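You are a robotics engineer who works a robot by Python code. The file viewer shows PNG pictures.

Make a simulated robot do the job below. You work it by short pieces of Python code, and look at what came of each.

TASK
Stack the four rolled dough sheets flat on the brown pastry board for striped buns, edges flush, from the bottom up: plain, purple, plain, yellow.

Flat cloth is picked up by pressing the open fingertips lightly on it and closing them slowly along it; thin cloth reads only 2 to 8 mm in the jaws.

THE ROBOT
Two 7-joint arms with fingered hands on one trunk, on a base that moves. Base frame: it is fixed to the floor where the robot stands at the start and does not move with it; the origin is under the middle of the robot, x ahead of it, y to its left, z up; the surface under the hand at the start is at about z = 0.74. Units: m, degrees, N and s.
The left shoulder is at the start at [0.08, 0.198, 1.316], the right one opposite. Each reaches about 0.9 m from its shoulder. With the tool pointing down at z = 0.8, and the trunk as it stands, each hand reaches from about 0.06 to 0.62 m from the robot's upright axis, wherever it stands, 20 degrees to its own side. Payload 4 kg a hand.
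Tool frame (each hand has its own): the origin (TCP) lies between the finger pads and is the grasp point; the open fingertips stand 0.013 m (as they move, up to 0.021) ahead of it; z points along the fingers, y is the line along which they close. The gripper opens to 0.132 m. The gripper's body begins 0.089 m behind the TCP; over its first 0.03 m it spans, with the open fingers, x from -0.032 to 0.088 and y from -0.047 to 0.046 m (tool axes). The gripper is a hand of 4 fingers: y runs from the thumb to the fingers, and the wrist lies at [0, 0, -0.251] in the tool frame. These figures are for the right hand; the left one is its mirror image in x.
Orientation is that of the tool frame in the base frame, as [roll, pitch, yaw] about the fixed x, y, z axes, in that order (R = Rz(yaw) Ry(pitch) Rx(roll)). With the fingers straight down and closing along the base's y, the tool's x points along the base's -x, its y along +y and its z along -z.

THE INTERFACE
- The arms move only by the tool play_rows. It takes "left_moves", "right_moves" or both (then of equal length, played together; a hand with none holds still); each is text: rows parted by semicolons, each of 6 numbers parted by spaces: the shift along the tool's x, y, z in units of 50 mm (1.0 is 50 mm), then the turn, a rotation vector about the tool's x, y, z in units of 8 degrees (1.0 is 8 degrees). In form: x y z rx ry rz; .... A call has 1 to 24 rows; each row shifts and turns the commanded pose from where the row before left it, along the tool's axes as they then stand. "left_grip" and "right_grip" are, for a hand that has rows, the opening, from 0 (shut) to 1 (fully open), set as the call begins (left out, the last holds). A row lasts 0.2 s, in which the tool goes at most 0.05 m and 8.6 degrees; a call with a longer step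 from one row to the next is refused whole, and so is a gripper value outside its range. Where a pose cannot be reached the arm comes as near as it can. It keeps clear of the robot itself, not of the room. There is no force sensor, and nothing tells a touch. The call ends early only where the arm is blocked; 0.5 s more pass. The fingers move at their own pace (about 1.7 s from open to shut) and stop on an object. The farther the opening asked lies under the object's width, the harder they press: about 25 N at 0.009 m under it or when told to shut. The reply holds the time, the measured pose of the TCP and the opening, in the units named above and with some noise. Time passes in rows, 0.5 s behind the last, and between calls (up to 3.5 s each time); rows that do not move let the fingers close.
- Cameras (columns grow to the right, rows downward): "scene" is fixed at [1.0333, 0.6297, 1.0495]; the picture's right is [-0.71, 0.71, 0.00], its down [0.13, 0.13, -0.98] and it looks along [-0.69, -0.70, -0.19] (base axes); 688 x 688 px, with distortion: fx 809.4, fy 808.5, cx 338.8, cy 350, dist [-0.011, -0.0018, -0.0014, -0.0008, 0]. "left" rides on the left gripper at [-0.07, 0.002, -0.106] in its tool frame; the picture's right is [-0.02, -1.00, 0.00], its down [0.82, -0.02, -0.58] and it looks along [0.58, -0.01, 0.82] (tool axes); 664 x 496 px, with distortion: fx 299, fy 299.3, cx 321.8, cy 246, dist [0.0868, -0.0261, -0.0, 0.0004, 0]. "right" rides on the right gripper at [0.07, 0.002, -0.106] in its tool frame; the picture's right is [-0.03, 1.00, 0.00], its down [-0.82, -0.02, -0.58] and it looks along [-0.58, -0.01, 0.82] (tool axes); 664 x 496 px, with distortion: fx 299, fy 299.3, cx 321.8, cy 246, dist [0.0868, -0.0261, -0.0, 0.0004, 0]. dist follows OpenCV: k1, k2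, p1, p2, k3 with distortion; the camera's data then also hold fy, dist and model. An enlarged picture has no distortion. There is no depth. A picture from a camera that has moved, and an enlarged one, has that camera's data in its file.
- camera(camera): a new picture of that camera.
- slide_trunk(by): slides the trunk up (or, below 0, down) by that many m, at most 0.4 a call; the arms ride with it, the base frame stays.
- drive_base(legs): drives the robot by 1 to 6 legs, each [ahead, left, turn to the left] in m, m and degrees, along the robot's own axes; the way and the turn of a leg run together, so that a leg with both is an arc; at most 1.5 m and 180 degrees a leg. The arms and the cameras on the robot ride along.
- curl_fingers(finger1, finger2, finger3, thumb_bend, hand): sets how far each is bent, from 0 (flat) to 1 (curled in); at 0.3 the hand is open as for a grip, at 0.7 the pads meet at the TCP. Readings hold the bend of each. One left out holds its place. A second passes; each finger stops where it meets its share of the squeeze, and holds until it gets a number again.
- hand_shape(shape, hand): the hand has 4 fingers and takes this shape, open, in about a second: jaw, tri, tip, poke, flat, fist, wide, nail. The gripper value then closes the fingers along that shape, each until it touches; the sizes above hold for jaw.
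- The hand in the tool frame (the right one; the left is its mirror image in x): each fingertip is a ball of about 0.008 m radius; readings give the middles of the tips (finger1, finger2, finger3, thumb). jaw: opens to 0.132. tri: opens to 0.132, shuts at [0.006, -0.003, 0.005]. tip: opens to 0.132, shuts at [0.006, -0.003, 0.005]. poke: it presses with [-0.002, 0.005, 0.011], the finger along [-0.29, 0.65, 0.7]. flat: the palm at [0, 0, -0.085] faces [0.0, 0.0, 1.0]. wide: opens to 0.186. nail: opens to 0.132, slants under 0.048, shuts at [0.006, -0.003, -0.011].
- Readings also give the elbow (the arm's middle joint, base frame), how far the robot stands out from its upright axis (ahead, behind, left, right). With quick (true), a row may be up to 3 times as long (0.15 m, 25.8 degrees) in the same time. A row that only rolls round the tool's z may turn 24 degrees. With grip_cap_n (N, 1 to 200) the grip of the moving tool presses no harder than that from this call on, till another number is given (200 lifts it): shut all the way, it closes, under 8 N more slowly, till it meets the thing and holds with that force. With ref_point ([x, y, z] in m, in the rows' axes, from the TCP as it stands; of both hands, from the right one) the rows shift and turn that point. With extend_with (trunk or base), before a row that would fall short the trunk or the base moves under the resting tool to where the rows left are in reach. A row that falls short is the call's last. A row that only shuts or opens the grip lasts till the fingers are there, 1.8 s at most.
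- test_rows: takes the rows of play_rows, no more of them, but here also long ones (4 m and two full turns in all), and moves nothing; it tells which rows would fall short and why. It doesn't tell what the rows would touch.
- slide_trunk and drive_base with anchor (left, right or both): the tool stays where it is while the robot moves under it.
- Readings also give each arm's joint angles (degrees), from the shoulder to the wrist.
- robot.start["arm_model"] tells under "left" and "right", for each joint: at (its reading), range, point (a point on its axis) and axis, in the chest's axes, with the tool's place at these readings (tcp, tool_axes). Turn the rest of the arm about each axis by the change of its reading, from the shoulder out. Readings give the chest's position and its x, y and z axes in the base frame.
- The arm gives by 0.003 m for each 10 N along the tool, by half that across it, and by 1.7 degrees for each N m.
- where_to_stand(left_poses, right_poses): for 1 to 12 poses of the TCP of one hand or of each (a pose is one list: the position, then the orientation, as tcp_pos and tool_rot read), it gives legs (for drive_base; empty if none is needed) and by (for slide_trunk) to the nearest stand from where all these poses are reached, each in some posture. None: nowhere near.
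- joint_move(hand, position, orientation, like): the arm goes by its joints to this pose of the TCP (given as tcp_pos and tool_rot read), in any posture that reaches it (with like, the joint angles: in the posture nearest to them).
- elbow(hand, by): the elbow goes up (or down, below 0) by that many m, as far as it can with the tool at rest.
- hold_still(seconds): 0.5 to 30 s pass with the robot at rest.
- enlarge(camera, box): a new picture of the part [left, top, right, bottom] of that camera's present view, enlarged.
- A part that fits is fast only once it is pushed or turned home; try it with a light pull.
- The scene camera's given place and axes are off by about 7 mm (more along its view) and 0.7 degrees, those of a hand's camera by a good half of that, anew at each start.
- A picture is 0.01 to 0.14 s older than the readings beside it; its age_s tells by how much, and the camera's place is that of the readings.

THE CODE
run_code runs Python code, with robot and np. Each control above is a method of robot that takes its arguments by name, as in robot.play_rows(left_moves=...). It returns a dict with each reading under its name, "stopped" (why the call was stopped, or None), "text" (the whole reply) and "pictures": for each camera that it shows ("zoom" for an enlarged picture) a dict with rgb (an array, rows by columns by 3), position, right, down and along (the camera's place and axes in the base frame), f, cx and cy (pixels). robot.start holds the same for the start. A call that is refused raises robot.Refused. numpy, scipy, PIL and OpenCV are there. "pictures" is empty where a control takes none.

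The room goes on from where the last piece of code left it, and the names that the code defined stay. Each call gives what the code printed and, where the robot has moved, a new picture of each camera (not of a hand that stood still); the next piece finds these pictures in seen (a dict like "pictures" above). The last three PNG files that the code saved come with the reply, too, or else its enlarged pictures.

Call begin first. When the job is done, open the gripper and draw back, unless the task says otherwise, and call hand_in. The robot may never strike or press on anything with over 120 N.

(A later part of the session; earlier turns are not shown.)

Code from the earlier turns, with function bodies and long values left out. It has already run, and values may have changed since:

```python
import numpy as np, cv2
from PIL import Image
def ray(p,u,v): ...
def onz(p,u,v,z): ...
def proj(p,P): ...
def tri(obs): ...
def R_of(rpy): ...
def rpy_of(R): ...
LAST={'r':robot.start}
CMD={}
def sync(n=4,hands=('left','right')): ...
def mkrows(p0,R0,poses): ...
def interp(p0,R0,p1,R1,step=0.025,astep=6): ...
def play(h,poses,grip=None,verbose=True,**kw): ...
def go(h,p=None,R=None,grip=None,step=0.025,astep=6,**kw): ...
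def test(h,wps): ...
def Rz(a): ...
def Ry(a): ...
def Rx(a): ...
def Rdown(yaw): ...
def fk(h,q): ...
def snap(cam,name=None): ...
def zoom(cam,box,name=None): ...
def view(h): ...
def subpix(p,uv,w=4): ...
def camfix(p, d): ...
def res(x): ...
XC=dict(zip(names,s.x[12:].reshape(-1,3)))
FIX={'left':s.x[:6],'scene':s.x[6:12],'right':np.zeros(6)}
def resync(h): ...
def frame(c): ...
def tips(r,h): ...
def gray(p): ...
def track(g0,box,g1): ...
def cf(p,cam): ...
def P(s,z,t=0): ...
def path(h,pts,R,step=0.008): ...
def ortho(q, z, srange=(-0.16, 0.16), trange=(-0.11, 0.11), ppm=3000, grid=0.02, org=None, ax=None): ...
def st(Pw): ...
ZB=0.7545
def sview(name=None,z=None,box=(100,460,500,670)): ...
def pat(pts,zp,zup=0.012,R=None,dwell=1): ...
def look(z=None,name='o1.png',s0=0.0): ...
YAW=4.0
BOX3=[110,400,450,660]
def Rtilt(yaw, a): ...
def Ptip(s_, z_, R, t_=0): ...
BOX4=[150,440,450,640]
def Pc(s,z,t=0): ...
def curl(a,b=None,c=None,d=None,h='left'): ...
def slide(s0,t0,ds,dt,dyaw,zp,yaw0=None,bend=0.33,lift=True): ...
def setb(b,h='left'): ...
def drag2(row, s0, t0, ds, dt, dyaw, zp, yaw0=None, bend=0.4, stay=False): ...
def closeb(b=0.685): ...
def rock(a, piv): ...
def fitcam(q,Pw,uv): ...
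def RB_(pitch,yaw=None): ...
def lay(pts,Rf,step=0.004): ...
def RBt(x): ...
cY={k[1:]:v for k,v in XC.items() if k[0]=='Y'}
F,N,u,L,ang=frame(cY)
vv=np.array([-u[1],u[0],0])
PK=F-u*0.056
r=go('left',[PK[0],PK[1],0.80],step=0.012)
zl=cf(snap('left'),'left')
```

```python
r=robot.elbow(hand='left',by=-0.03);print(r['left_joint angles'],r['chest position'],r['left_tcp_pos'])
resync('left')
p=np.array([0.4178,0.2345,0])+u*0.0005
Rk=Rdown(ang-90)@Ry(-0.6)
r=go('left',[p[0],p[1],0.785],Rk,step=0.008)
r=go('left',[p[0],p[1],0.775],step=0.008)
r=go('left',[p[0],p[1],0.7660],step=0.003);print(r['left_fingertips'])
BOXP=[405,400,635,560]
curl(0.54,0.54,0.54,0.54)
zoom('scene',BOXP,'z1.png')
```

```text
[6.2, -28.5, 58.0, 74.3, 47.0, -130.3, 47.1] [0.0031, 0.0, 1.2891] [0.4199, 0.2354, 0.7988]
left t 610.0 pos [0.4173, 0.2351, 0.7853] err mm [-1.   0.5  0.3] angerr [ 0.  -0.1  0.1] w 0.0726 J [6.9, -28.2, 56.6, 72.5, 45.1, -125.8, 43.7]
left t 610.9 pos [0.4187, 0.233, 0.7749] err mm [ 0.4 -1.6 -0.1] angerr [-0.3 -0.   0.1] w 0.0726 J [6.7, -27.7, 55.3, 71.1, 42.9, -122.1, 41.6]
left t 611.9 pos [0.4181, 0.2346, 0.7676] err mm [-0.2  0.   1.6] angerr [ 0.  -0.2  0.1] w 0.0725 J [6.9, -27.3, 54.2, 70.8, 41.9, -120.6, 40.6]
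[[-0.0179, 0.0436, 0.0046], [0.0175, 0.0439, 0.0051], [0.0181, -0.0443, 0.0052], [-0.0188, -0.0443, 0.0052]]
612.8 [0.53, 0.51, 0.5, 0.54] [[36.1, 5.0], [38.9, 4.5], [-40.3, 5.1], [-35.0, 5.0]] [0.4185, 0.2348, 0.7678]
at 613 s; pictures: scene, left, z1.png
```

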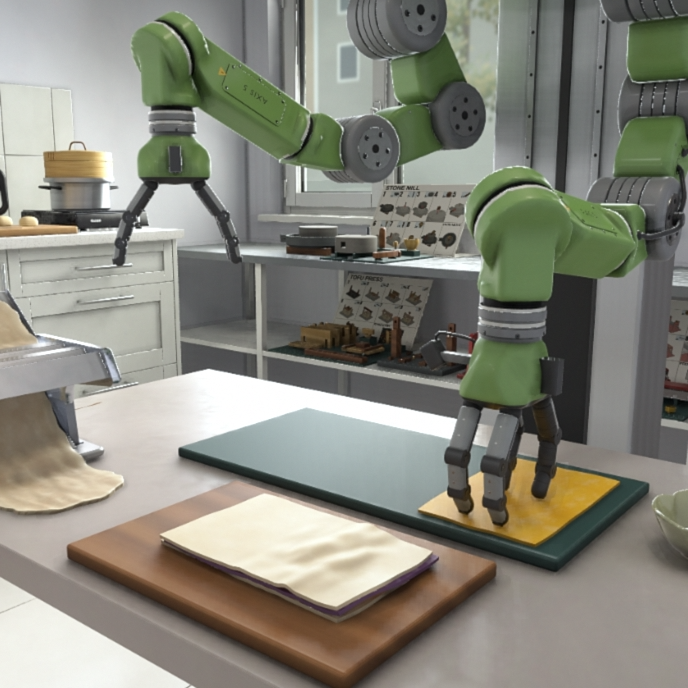

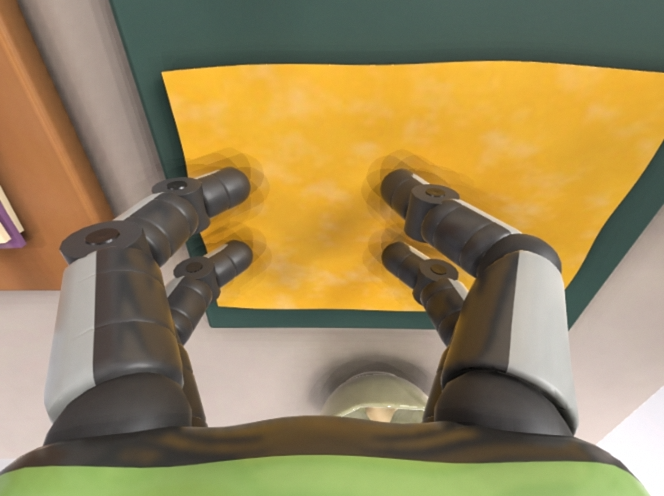

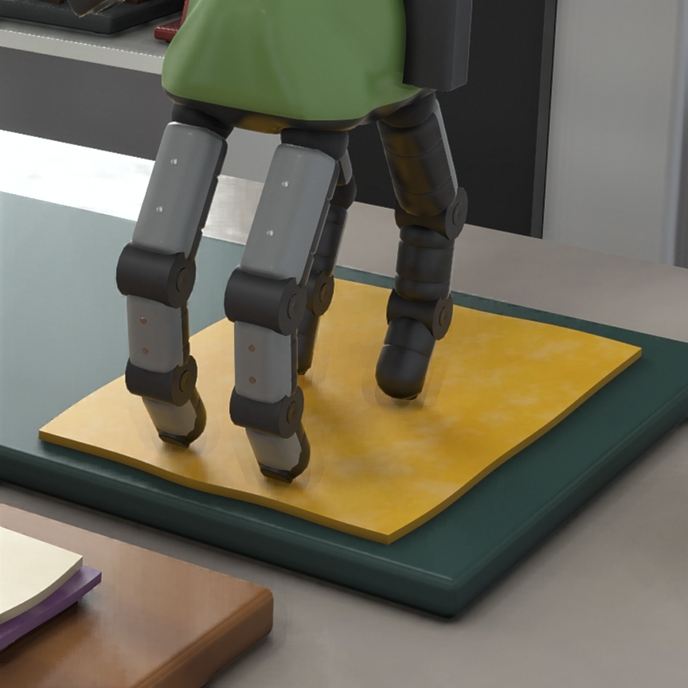

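```python
Rk=Rdown(ang-90)@Ry(0.1)
r=go('left',[p[0],p[1],0.7655],Rk,step=0.003)
curl(0.575,0.565,0.565,0.575)
zoom('scene',BOXP,'z1.png')
```

```text
left t 613.5 pos [0.419, 0.2342, 0.7685] err mm [ 0.7 -0.4  3. ] angerr [ 0.1 -0.1  0.1] w 0.0551 J [6.3, -26.9, 54.2, 70.5, 41.2, -120.7, 41.1]
614.4 [0.56, 0.54, 0.52, 0.57] [[30.8, 4.7], [33.6, 4.7], [-37.5, 4.6], [-29.8, 5.7]] [0.4188, 0.2343, 0.7687]
at 615 s; pictures: scene, left, z1.png
```

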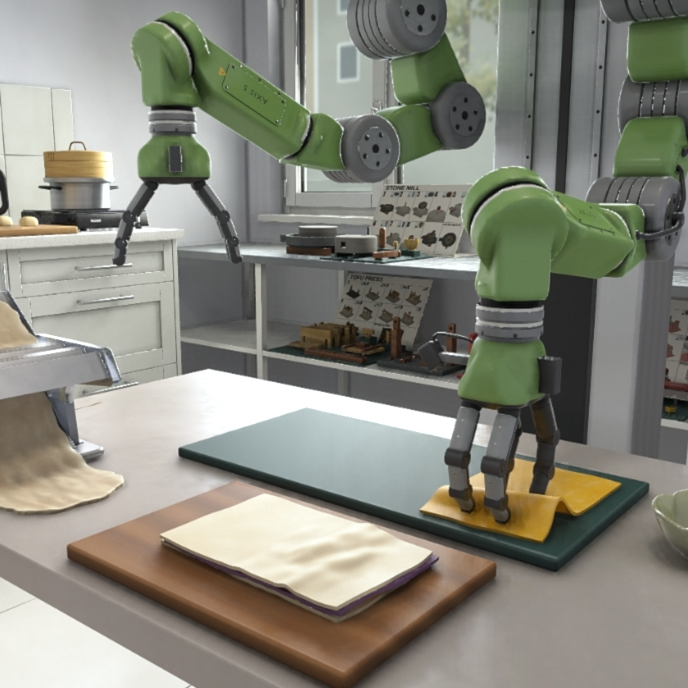

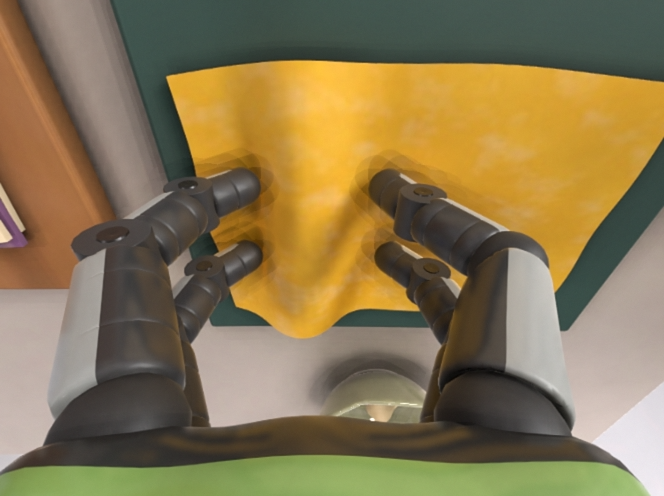

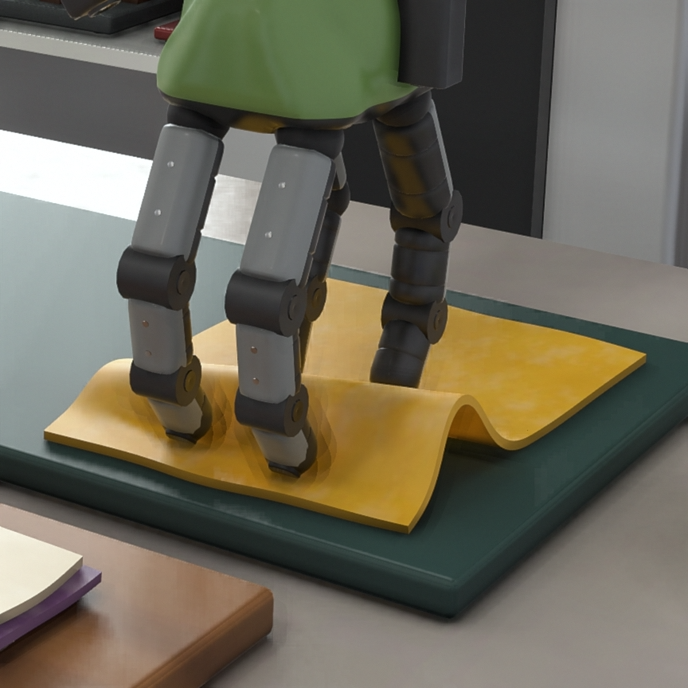

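```python
Rk=Rdown(ang-90)@Ry(0.9)
r=go('left',[p[0],p[1],0.7658],Rk,step=0.003)
curl(0.605,None,None,0.605)
zoom('scene',BOXP,'z1.png')
```

```text
left t 615.0 pos [0.4185, 0.234, 0.7688] err mm [ 0.2 -0.6  3. ] angerr [ 0.  -0.3  0.3] w 0.0459 J [5.6, -27.3, 54.3, 70.9, 40.3, -120.6, 41.8]
616.0 [0.59, 0.55, 0.55, 0.59] [[27.4, 5.5], [32.0, 4.9], [-32.0, 5.3], [-27.2, 6.9]] [0.417, 0.2349, 0.7692]
at 616 s; pictures: scene, left, z1.png
```

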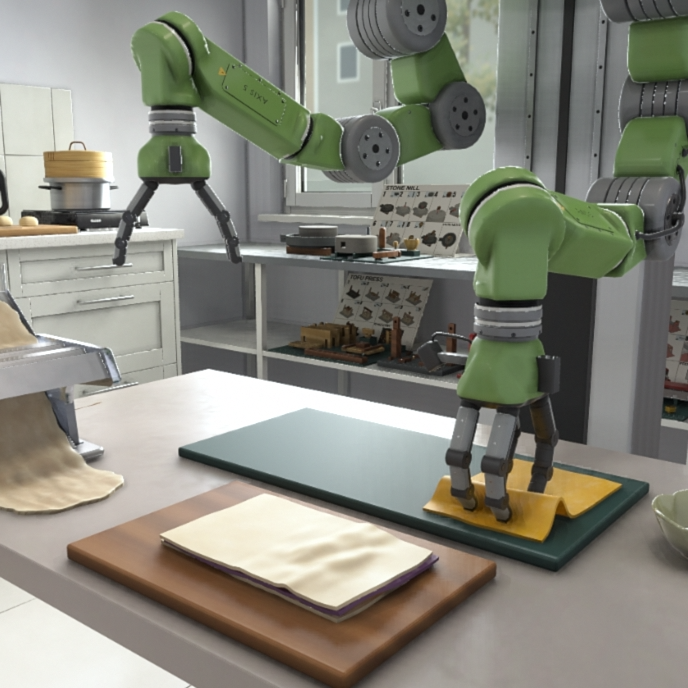

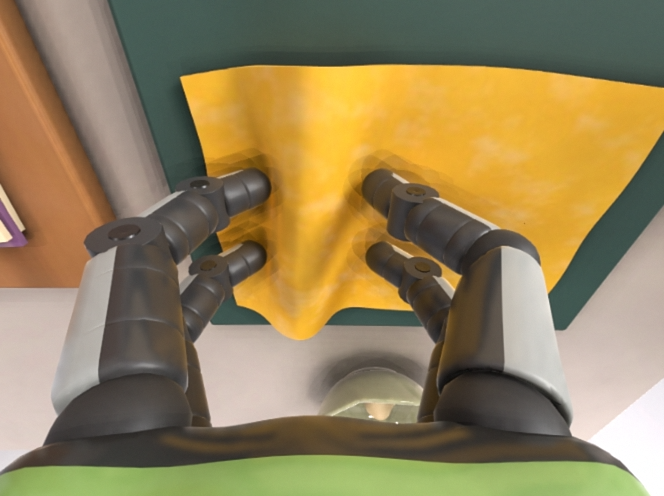

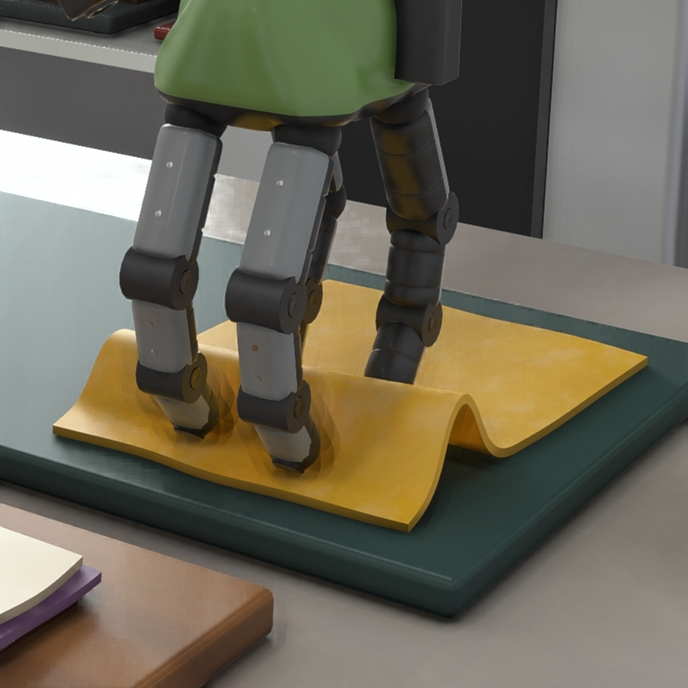

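```python
Rk=Rdown(ang-90)@Ry(0.6)
r=go('left',[p[0],p[1],0.7664],Rk,step=0.003)
curl(0.64,0.60,0.60,0.645)
zoom('scene',BOXP,'z1.png')
curl(0.67,0.645,0.645,0.675)
zoom('scene',BOXP,'z2.png')
```

```text
left t 616.5 pos [0.4174, 0.235, 0.7691] err mm [-0.9  0.4  2.7] angerr [-0.2 -0.   0.3] w 0.0378 J [6.0, -27.0, 54.4, 70.5, 41.1, -120.9, 41.6]
617.5 [0.63, 0.59, 0.6, 0.64] [[20.0, 6.5], [25.2, 4.6], [-26.1, 5.5], [-20.5, 6.1]] [0.4173, 0.235, 0.7694]
618.4 [0.65, 0.63, 0.64, 0.66] [[16.7, 6.1], [19.7, 6.0], [-17.7, 5.7], [-13.5, 4.5]] [0.4202, 0.2339, 0.7687]
at 618 s; pictures: scene, left, z1.png, z2.png
```

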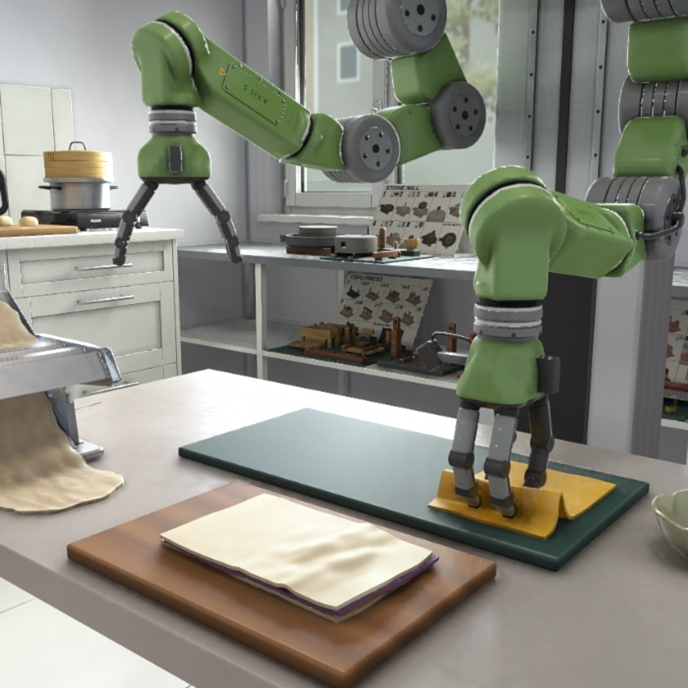

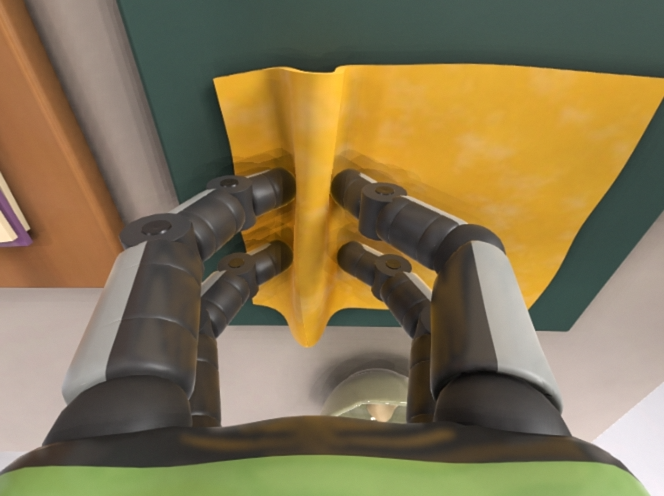

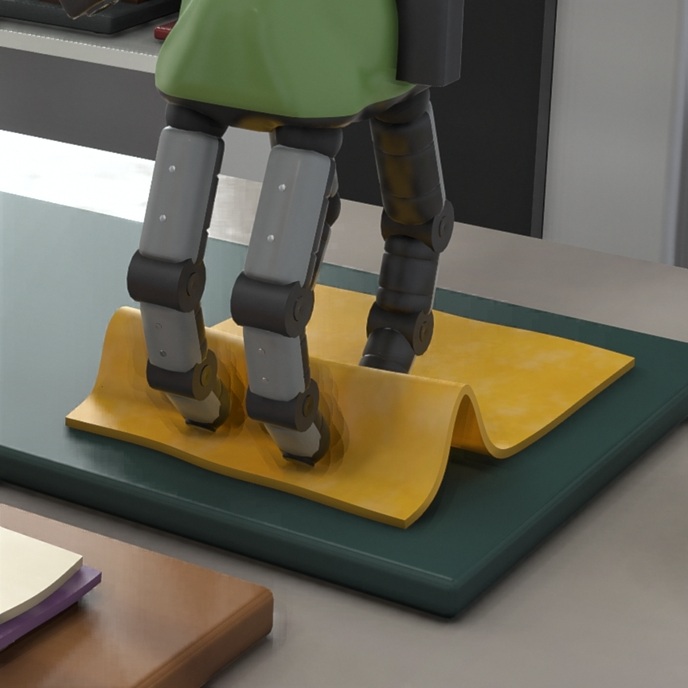

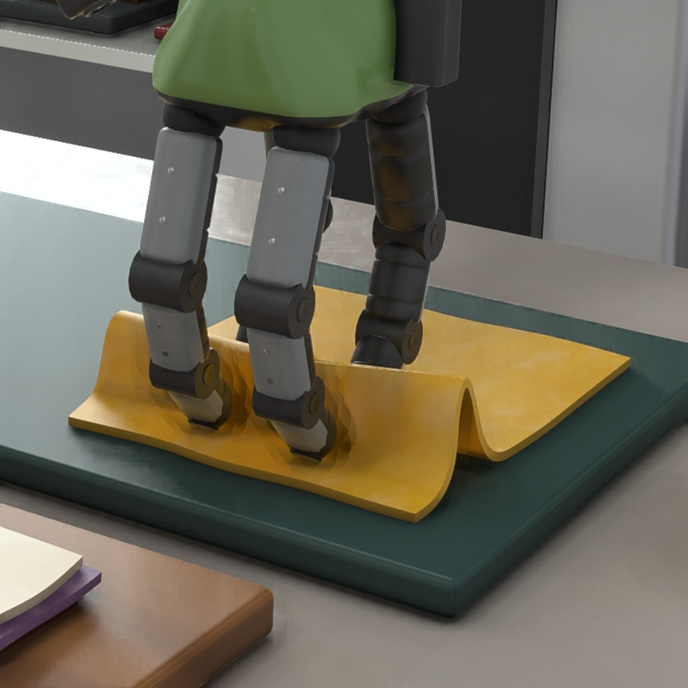

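```python
Rk=Rdown(ang-90)
r=go('left',[p[0],p[1],0.7695],Rk,step=0.003)
curl(0.675,0.675,0.675,0.675)
r=go('left',grip=0.0,grip_cap_n=14)
r=robot.hold_still(seconds=0.7);LAST['r']=r;print(r['left_grip_width'],r['left_fingertips'])
zs=cf(zoom('scene',BOXP,'z1.png'),'scene');zl=cf(snap('left','z2.png'),'left')
pY,RY=np.array(r['left_tcp_pos']),R_of(r['left_tool_rot']);zsY,zlY=zs,zl
r=go('left',[p[0]+0.002,p[1],0.79],step=0.003);print(r['left_fingertips'])
r=go('left',[p[0]+0.025,p[1]-0.005,0.85],step=0.008)
r=go('left',[p[0]+0.07,p[1]-0.015,0.925],step=0.008);print(r['left_fingertips'])
```

```text
left t 619.1 pos [0.419, 0.2332, 0.7696] err mm [ 0.7 -1.4  0.1] angerr [ 0.1  0.  -0. ] w 0.0118 J [6.1, -27.1, 54.7, 70.5, 41.5, -121.2, 41.5]
620.0 [0.67, 0.66, 0.67, 0.66] [[13.6, 6.0], [14.1, 5.8], [-12.7, 4.4], [-13.1, 5.3]] [0.4191, 0.2332, 0.7697]
left t 620.7 pos [0.4189, 0.2341, 0.77] err mm [ 0.6 -0.5  0.5] angerr [ 0.1  0.  -0. ] w 0.0 J [6.1, -27.1, 54.7, 70.5, 41.6, -121.2, 41.5]
0.0 [[-0.018, 0.0095, 0.0051], [0.0177, 0.0099, 0.0064], [0.0179, -0.0093, 0.0064], [-0.0195, -0.0101, 0.0056]]
left t 623.2 pos [0.4204, 0.2361, 0.7904] err mm [0.1 1.5 0.4] angerr [-0. -0. -0.] w 0.0 J [6.4, -28.5, 58.3, 70.9, 44.1, -125.3, 43.7]
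[[-0.018, 0.0095, 0.0051], [0.0177, 0.0099, 0.0064], [0.0179, -0.0093, 0.0064], [-0.0195, -0.0101, 0.0056]]
left t 625.3 pos [0.445, 0.2301, 0.851] err mm [1.7 0.5 1. ] angerr [ 0.1  0.  -0. ] w 0.0 J [5.1, -27.2, 69.0, 65.5, 51.6, -136.8, 52.5]
left t 628.4 pos [0.4884, 0.2197, 0.9253] err mm [0.1 0.1 0.3] angerr [ 0.1  0.  -0. ] w 0.0 J [3.1, -18.4, 81.0, 50.8, 61.3, -149.4, 64.2]
[[-0.018, 0.0095, 0.0051], [0.0177, 0.0099, 0.0064], [0.0179, -0.0093, 0.0064], [-0.0195, -0.0101, 0.0056]]
at 629 s; pictures: scene, left, z1.png, z2.png
```

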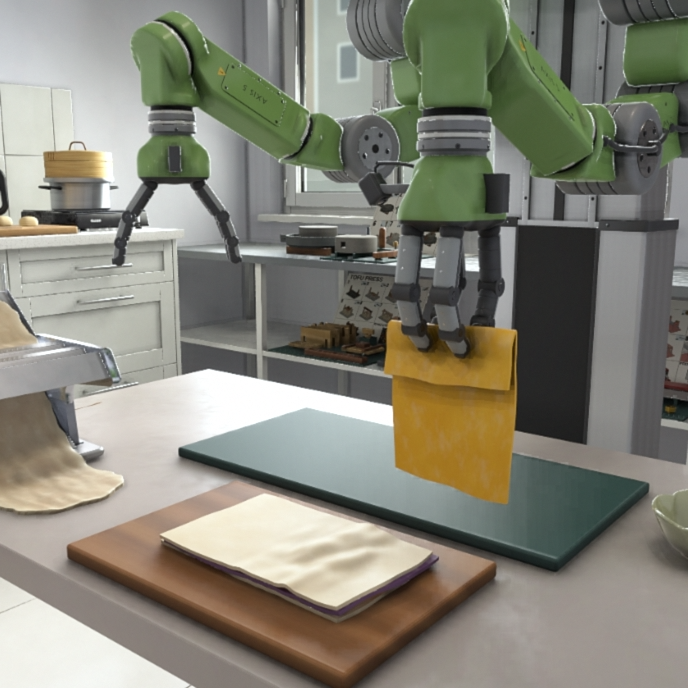

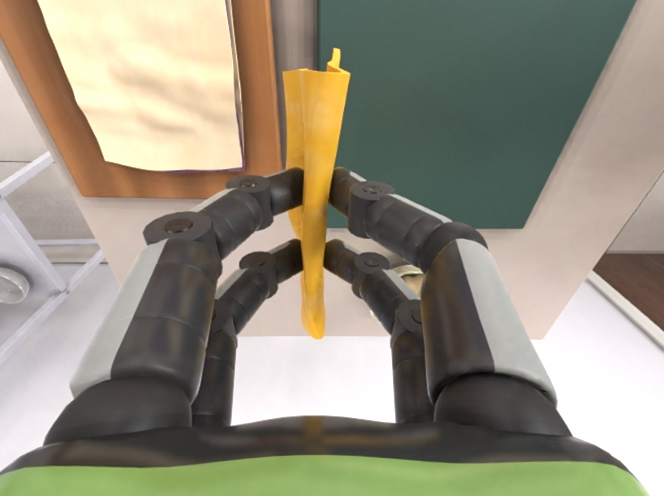

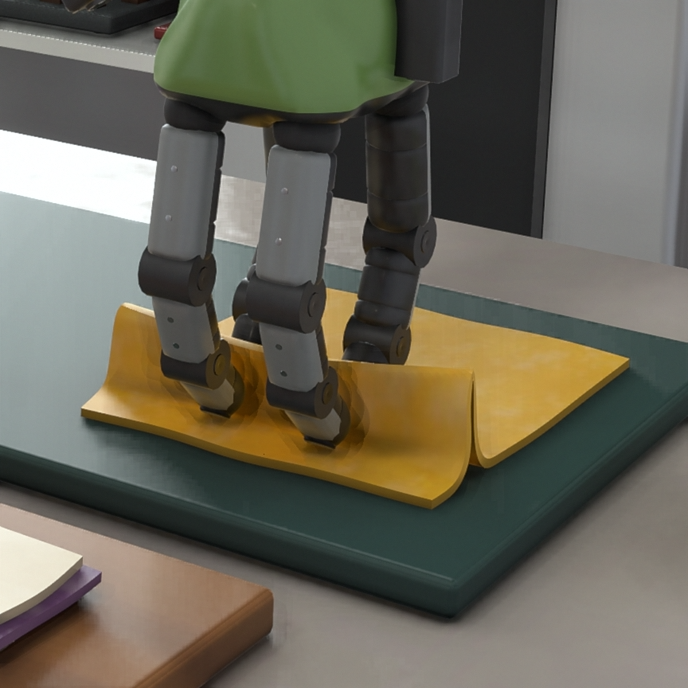

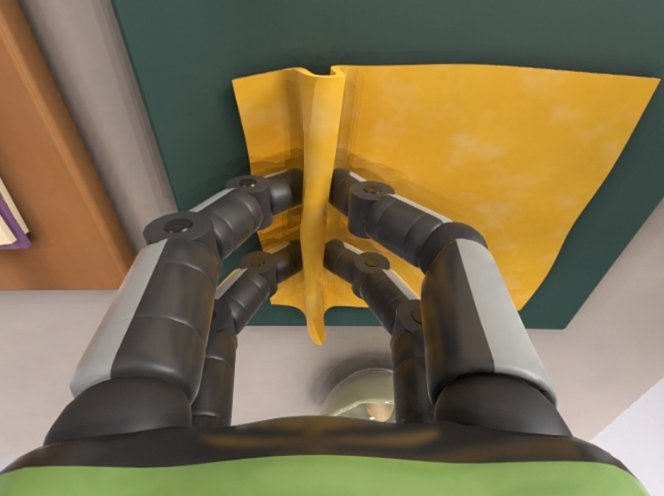

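```python
print((onz(zlY,659,79,0.7555)-pY)@RY,(onz(zsY,629,360,0.7555)-pY)@RY,(onz(zlY,232,80,0.7555)-pY)@RY,(onz(zsY,434,502,0.7555)-pY)@RY)
resync('left')
RP=Rdown(YAW)
r=go('left',[0.55,0.15,0.93],Rdown(-40),step=0.008,astep=3)
r=go('left',P(-0.088,0.922,0.0),RP,step=0.007,astep=2.5)
r=robot.slide_trunk(by=-0.075,anchor='left');print(r['chest position'],r['left_joint angles'],r['left_tcp_pos'],r['right_tcp_pos'])
r=robot.hold_still(seconds=3);LAST['r']=r
rq=snap('right');uv=proj(rq,P(-0.09,0.80))[0];BR=[uv[0]-90,uv[1]-70,uv[0]+90,uv[1]+65]
zr=zoom('right',BR,'z1.png')
zs=cf(zoom('scene',[100,340,380,620],'z2.png'),'scene')
```

```text
[-0.0557 -0.1236  0.0149] [ 0.0667 -0.1209  0.0151] [-0.0555  0.0305  0.0149] [0.0638 0.0284 0.0151]
left t 636.7 pos [0.5514, 0.1518, 0.932] err mm [1.4 1.8 2. ] angerr [-0.2 -0.6 -0.1] w 0.0 J [-5.5, -1.9, 79.6, 29.9, 51.4, -136.2, 106.8]
left t 641.6 pos [0.6268, 0.0836, 0.9239] err mm [-0.6  1.5  1.9] angerr [-0.2 -0.1 -0.3] w 0.0 J [-11.7, 27.7, 58.2, 13.1, 42.5, -122.4, 147.8]
[0.0039, -0.0006, 1.2262] [-11.7, 31.1, 62.6, 12.0, 49.6, -133.6, 154.9] [0.6265, 0.0833, 0.9234] [0.4304, -0.2685, 0.8893]
Traceback (most recent call last):
  File "code95", line 10, in <module>
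    zr=zoom('right',BR,'z1.png')
  File "code6", line 9, in zoom
    p=robot.enlarge(camera=cam,box=[int(b) for b in box])['pictures']['zoom']
      ~~~~~~~~~~~~~^^^^^^^^^^^^^^^^^^^^^^^^^^^^^^^^^^^^^^
Refused: 504 is not a number from 0 to 496
at 647 s; pictures: scene, right, left
```

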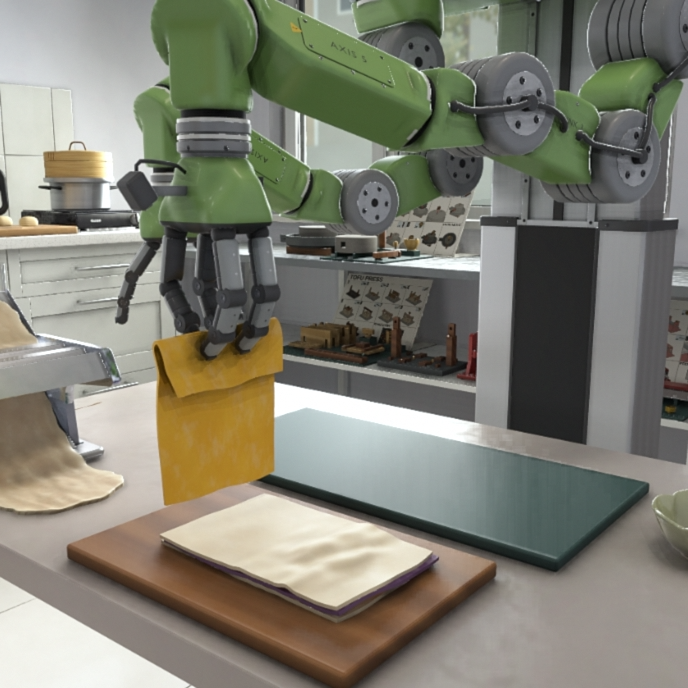

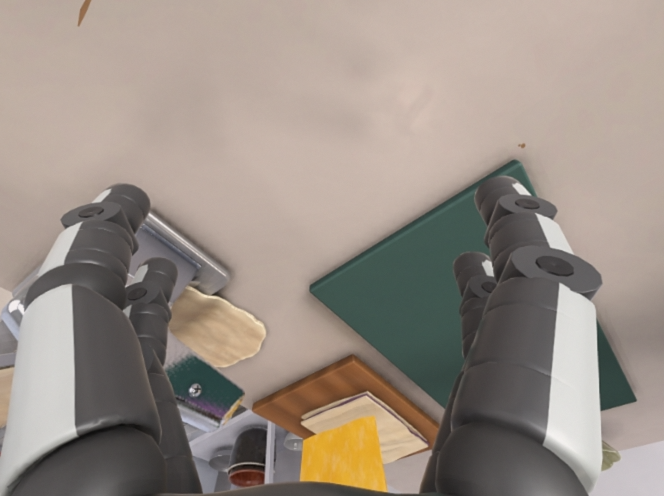

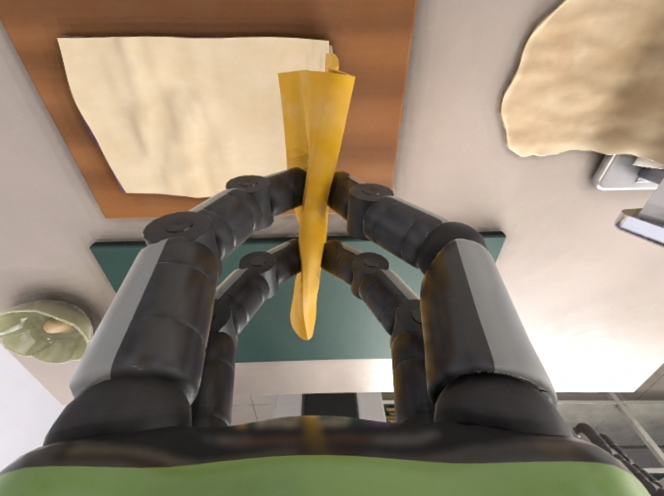

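```python
resync('left')
RP=Rdown(YAW+0.7)
r=go('left',P(-0.088,0.910,0.0065),RP,step=0.002)
r=robot.hold_still(seconds=1.5);LAST['r']=r
BR=[255,360,435,495]
zr=zoom('right',BR,'z1.png')
zs=cf(zoom('scene',[100,340,380,620],'z2.png'),'scene')
```

```text
left t 649.1 pos [0.6347, 0.0817, 0.909] err mm [ 0.8 -0.8 -1. ] angerr [-0.   0.2  0.3] w 0.0 J [-11.7, 32.8, 58.4, 12.5, 47.4, -130.5, 154.0]
at 651 s; pictures: scene, left, z1.png, z2.png
```

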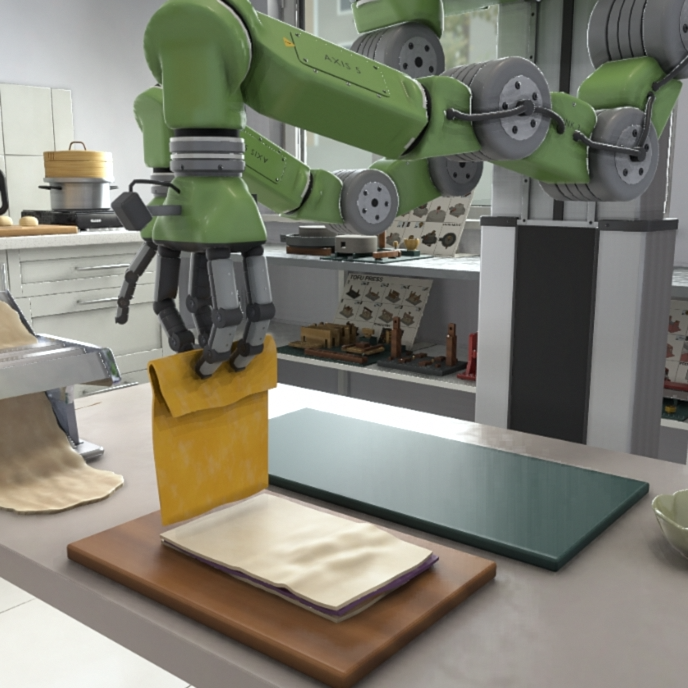

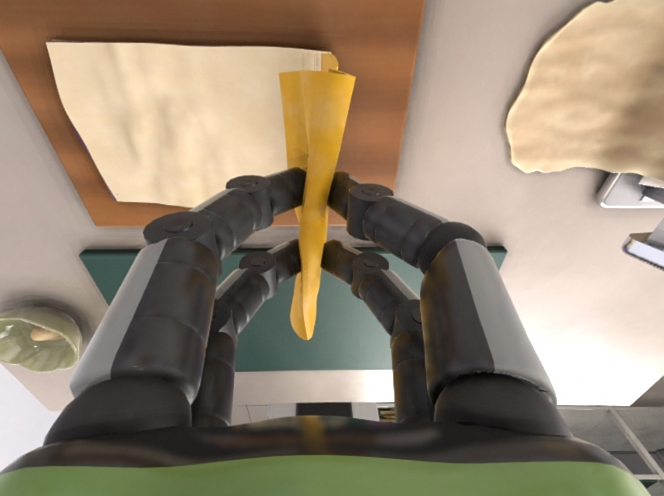

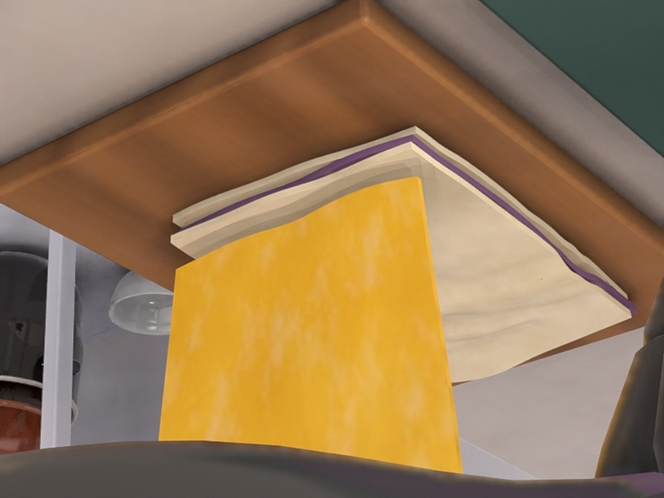

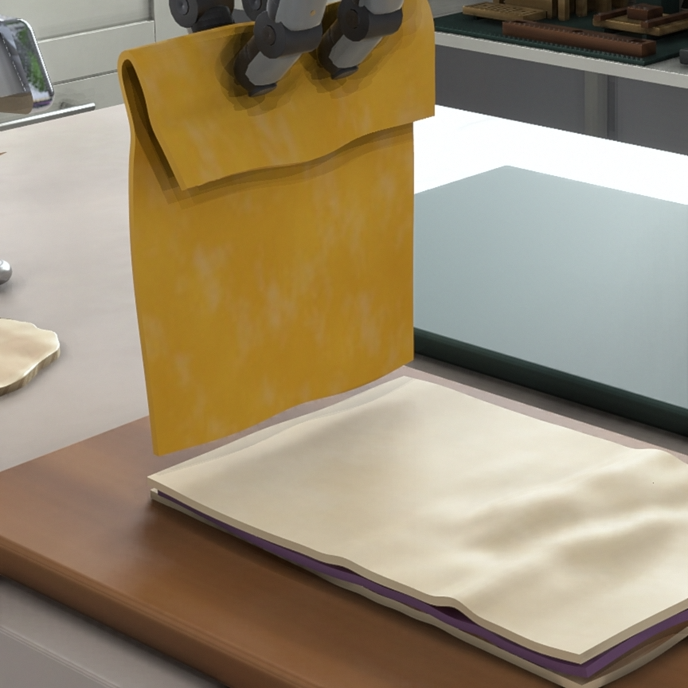

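```python
zr2=camfix(zr,FIX['right'])
for a,b in [((155,455),(176,269)),((412,360),(418,177)),((148,477),(171,239)),((406,377),(413,147))]:
    X,er=tri([(zs,*a),(zr2,*b)]);print(st(X),er)
print(st(LAST['r']['left_tcp_pos']),st(CMD['left'][0]))
```

```text
[-0.0933  0.0625  0.7723] [np.float64(0.00044516746346958254), np.float64(0.00044516746346970034)]
[-0.0918 -0.0578  0.772 ] [np.float64(3.774902277286751e-05), np.float64(3.7749022772802253e-05)]
[-0.0987  0.0616  0.7624] [np.float64(0.0006607302729890191), np.float64(0.00066073027298888)]
[-0.0971 -0.06    0.7632] [np.float64(0.0003368719711279295), np.float64(0.0003368719711278281)]
[-0.0883  0.0077  0.9097] [-0.088   0.0065  0.91  ]
at 651 s; pictures: none, as the robot has not moved
```

```python
def RYt(a): return Rtilt(YAW+0.7,a)
lay([(-0.0925,0.005,0.907,0)],RYt,0.002)
robot.hold_still(seconds=0.8)
lay([(-0.0925,0.005,0.903,0),(-0.087,0.005,0.898,0),(-0.079,0.005,0.892,0),(-0.066,0.005,0.879,0)],RYt,0.003)
zoom('right',BR,'z1.png');zoom('scene',BOX3,'z2.png')
```

```text
left t 651.8 pos [0.632, 0.0796, 0.905] err mm [-0.7  1.6 -2. ] angerr [-0.   0.1  0.2] w 0.0 J [-12.1, 32.2, 58.7, 12.6, 47.1, -130.1, 154.1]
left t 656.4 pos [0.6297, 0.1049, 0.879] err mm [-1.1  0.5  0. ] angerr [-0.1  0.1  0.2] w 0.0 J [-9.6, 28.2, 58.5, 15.2, 45.3, -127.2, 149.8]
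at 657 s; pictures: scene, left, z1.png, z2.png
```

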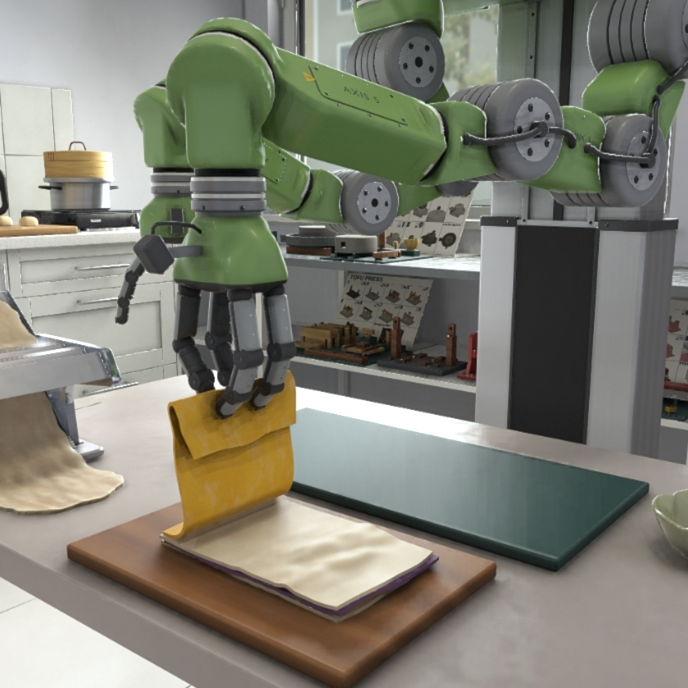

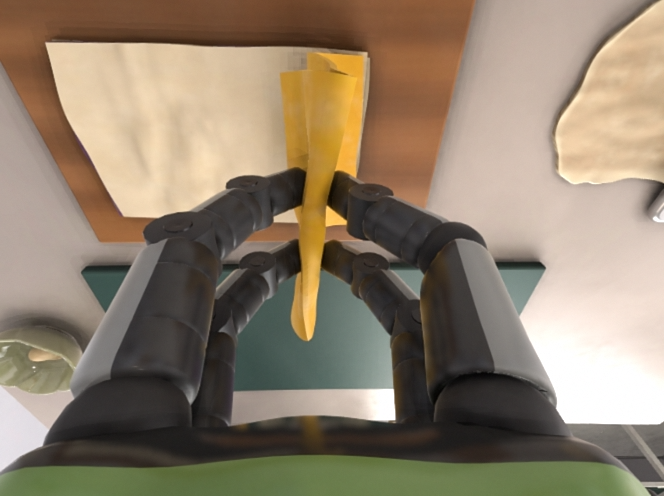

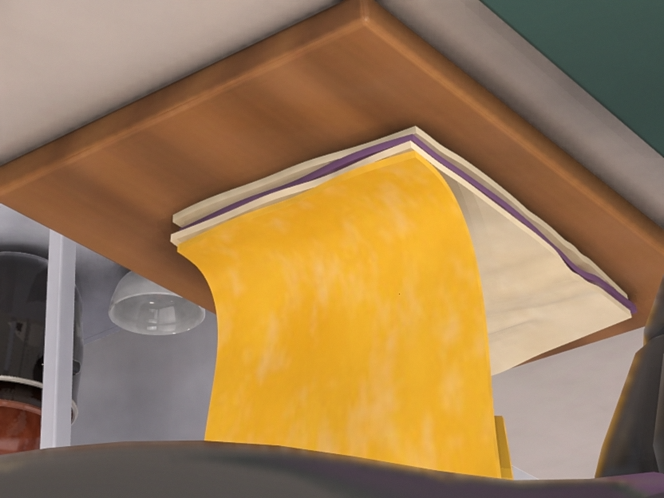

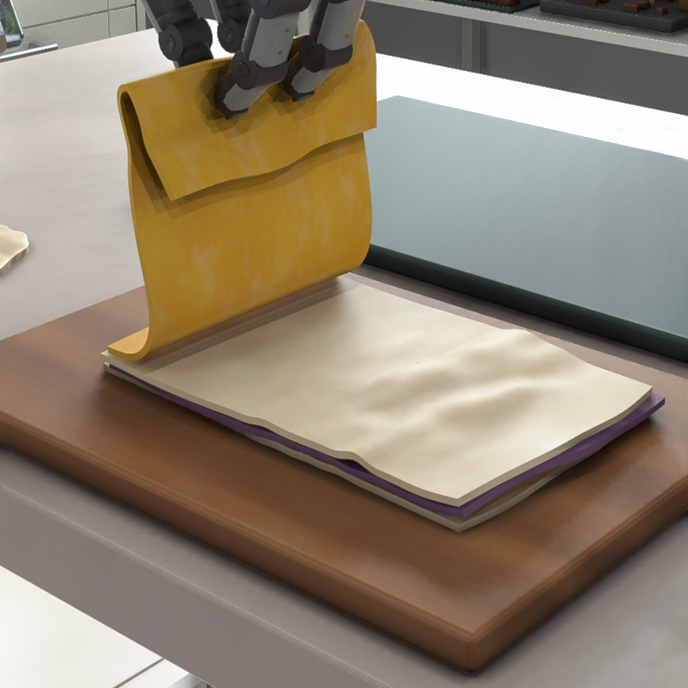

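```python
test('left',[(P(-0.004,0.815,0.006),RYt(25)),(P(0.014,0.79,0.006),RYt(35))])
lay([(-0.043,0.006,0.857,0),(-0.021,0.006,0.836,0),(-0.007,0.006,0.819,10),(-0.001,0.006,0.810,32)],RYt,0.004)
zoom('right',BR,'z1.png');zoom('scene',BOX4,'z2.png')
```

```text
every row is in reach
left fingertips at the last pose, as now bent (base frame): [[0.642, 0.197, 0.789], [0.606, 0.194, 0.79], [0.608, 0.18, 0.779], [0.643, 0.182, 0.779]]
left t 665.3 pos [0.6267, 0.1689, 0.8087] err mm [-0.6 -0.4 -1.3] angerr [-0.3 -0.3  0. ] w 0.0 J [-16.1, 36.5, 36.1, 15.1, 11.7, -121.4, 151.2]
at 665 s; pictures: scene, left, z1.png, z2.png
```

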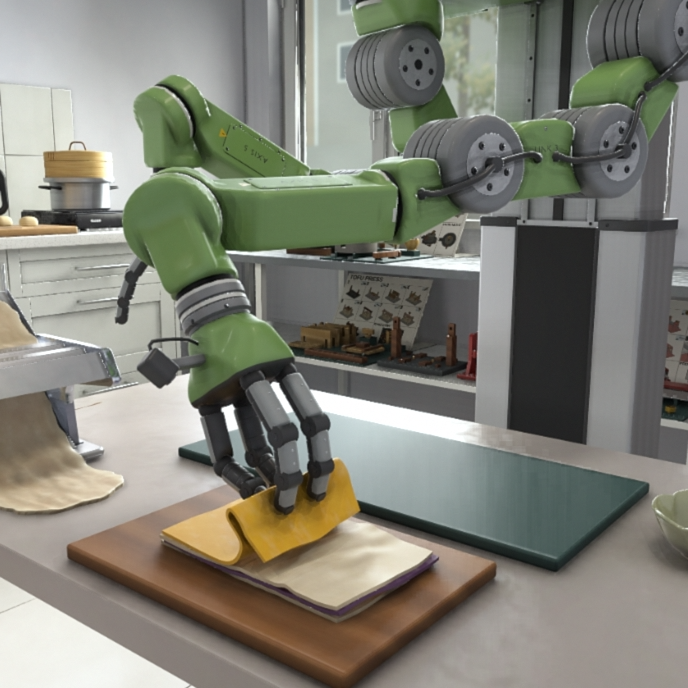

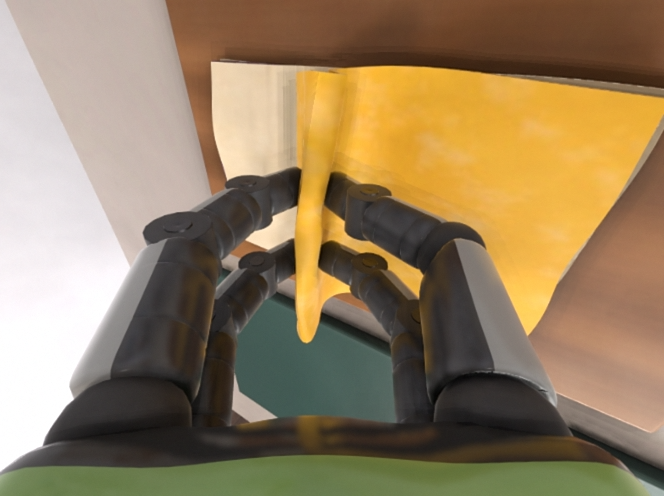

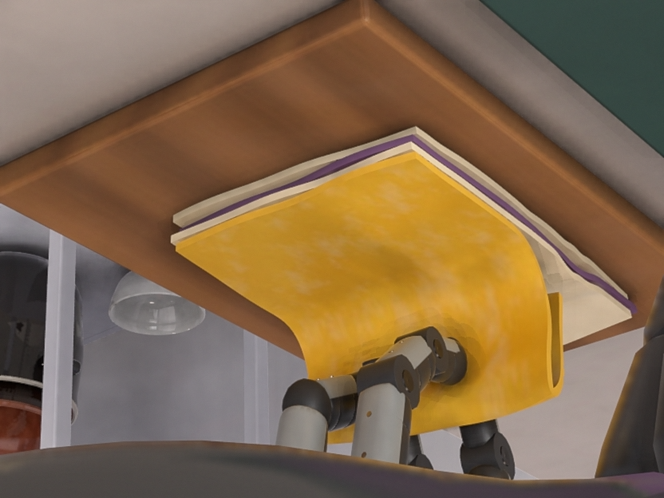

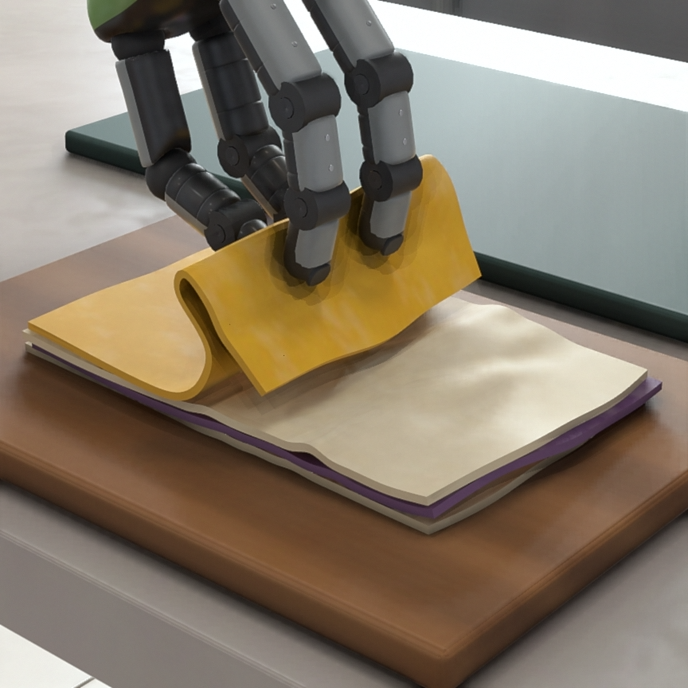

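```python
lay([(0.008,0.006,0.800,35),(0.015,0.006,0.791,32)],RYt,0.003)
zoom('scene',BOX4,'z1.png')
lay([(0.020,0.006,0.786,16),(0.023,0.006,0.7835,0)],RYt,0.003)
zoom('right',BR,'z2.png');zoom('scene',BOX4,'z3.png')
```

```text
left t 667.6 pos [0.6269, 0.1867, 0.79] err mm [ 0.7  1.4 -1. ] angerr [-0.1 -0.2  0.2] w 0.0 J [-14.5, 36.0, 33.9, 15.9, 9.4, -117.9, 148.8]
left t 672.3 pos [0.6254, 0.194, 0.7826] err mm [-0.2  0.8 -0.9] angerr [ 0.1 -0.4  0.6] w 0.0 J [-0.4, 22.1, 50.3, 21.5, 37.6, -114.4, 133.5]
at 672 s; pictures: scene, left, z1.png, z2.png, z3.png
```

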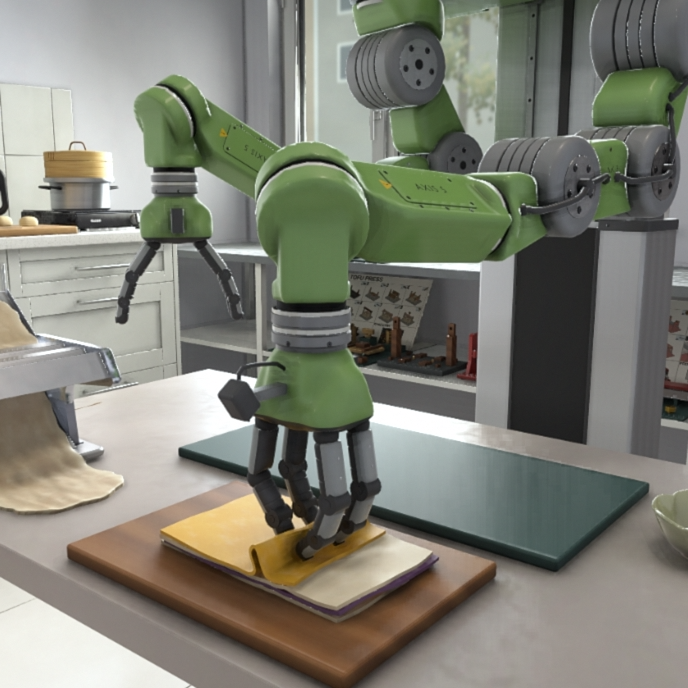

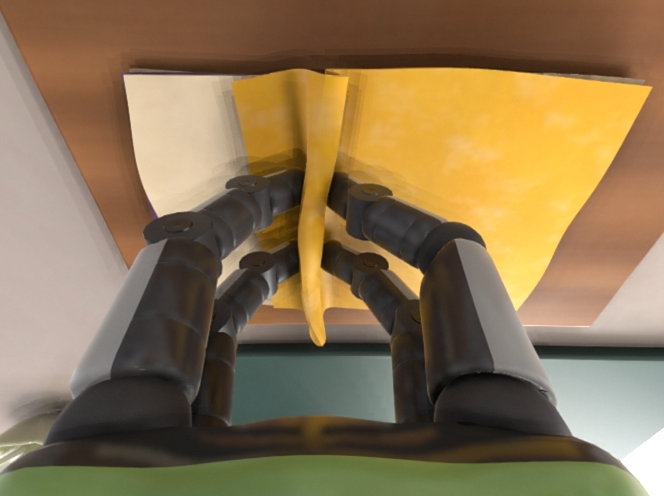

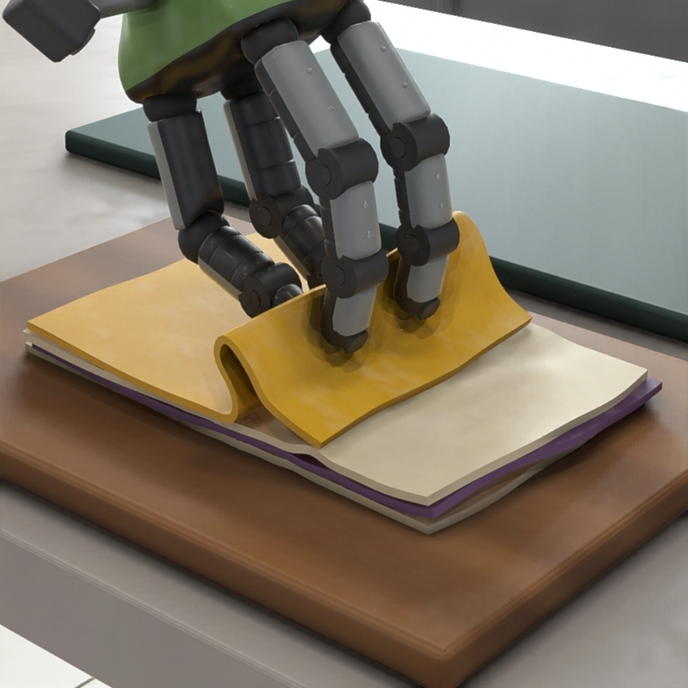

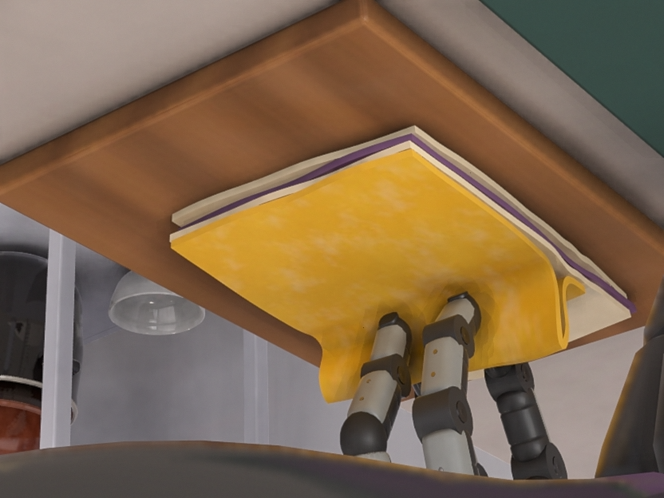

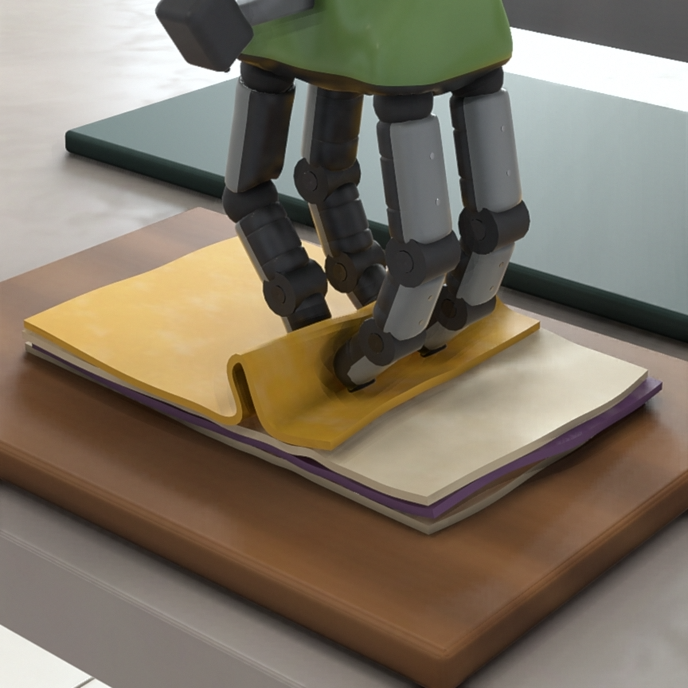

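```python
r=go('left',P(0.023,0.7768,0.006),step=0.002,grip_cap_n=40);print(r['left_fingertips'])
curl(0.62,0.62,0.685,0.685)
zoom('scene',BOX4,'z1.png')
curl(0.55,0.55)
zoom('scene',BOX4,'z2.png')
```

```text
left t 673.5 pos [0.6253, 0.194, 0.7803] err mm [-0.3  0.8  3.5] angerr [ 0.1 -0.2  0.3] w 0.0 J [-0.3, 23.0, 49.0, 21.1, 37.4, -113.8, 132.7]
[[-0.0179, 0.0093, 0.0059], [0.0189, 0.0091, 0.0057], [0.0175, -0.0078, 0.0059], [-0.0174, -0.0073, 0.0065]]
674.4 [0.65, 0.64, 0.7, 0.69] [[16.8, 4.3], [17.5, 4.2], [-9.6, 4.0], [-9.4, 5.2]] [0.6241, 0.1929, 0.7786]
675.4 [0.58, 0.58, 0.7, 0.69] [[28.1, 4.9], [27.8, 4.8], [-9.6, 4.0], [-9.4, 5.2]] [0.6243, 0.1925, 0.7787]
at 675 s; pictures: scene, left, z1.png, z2.png
```

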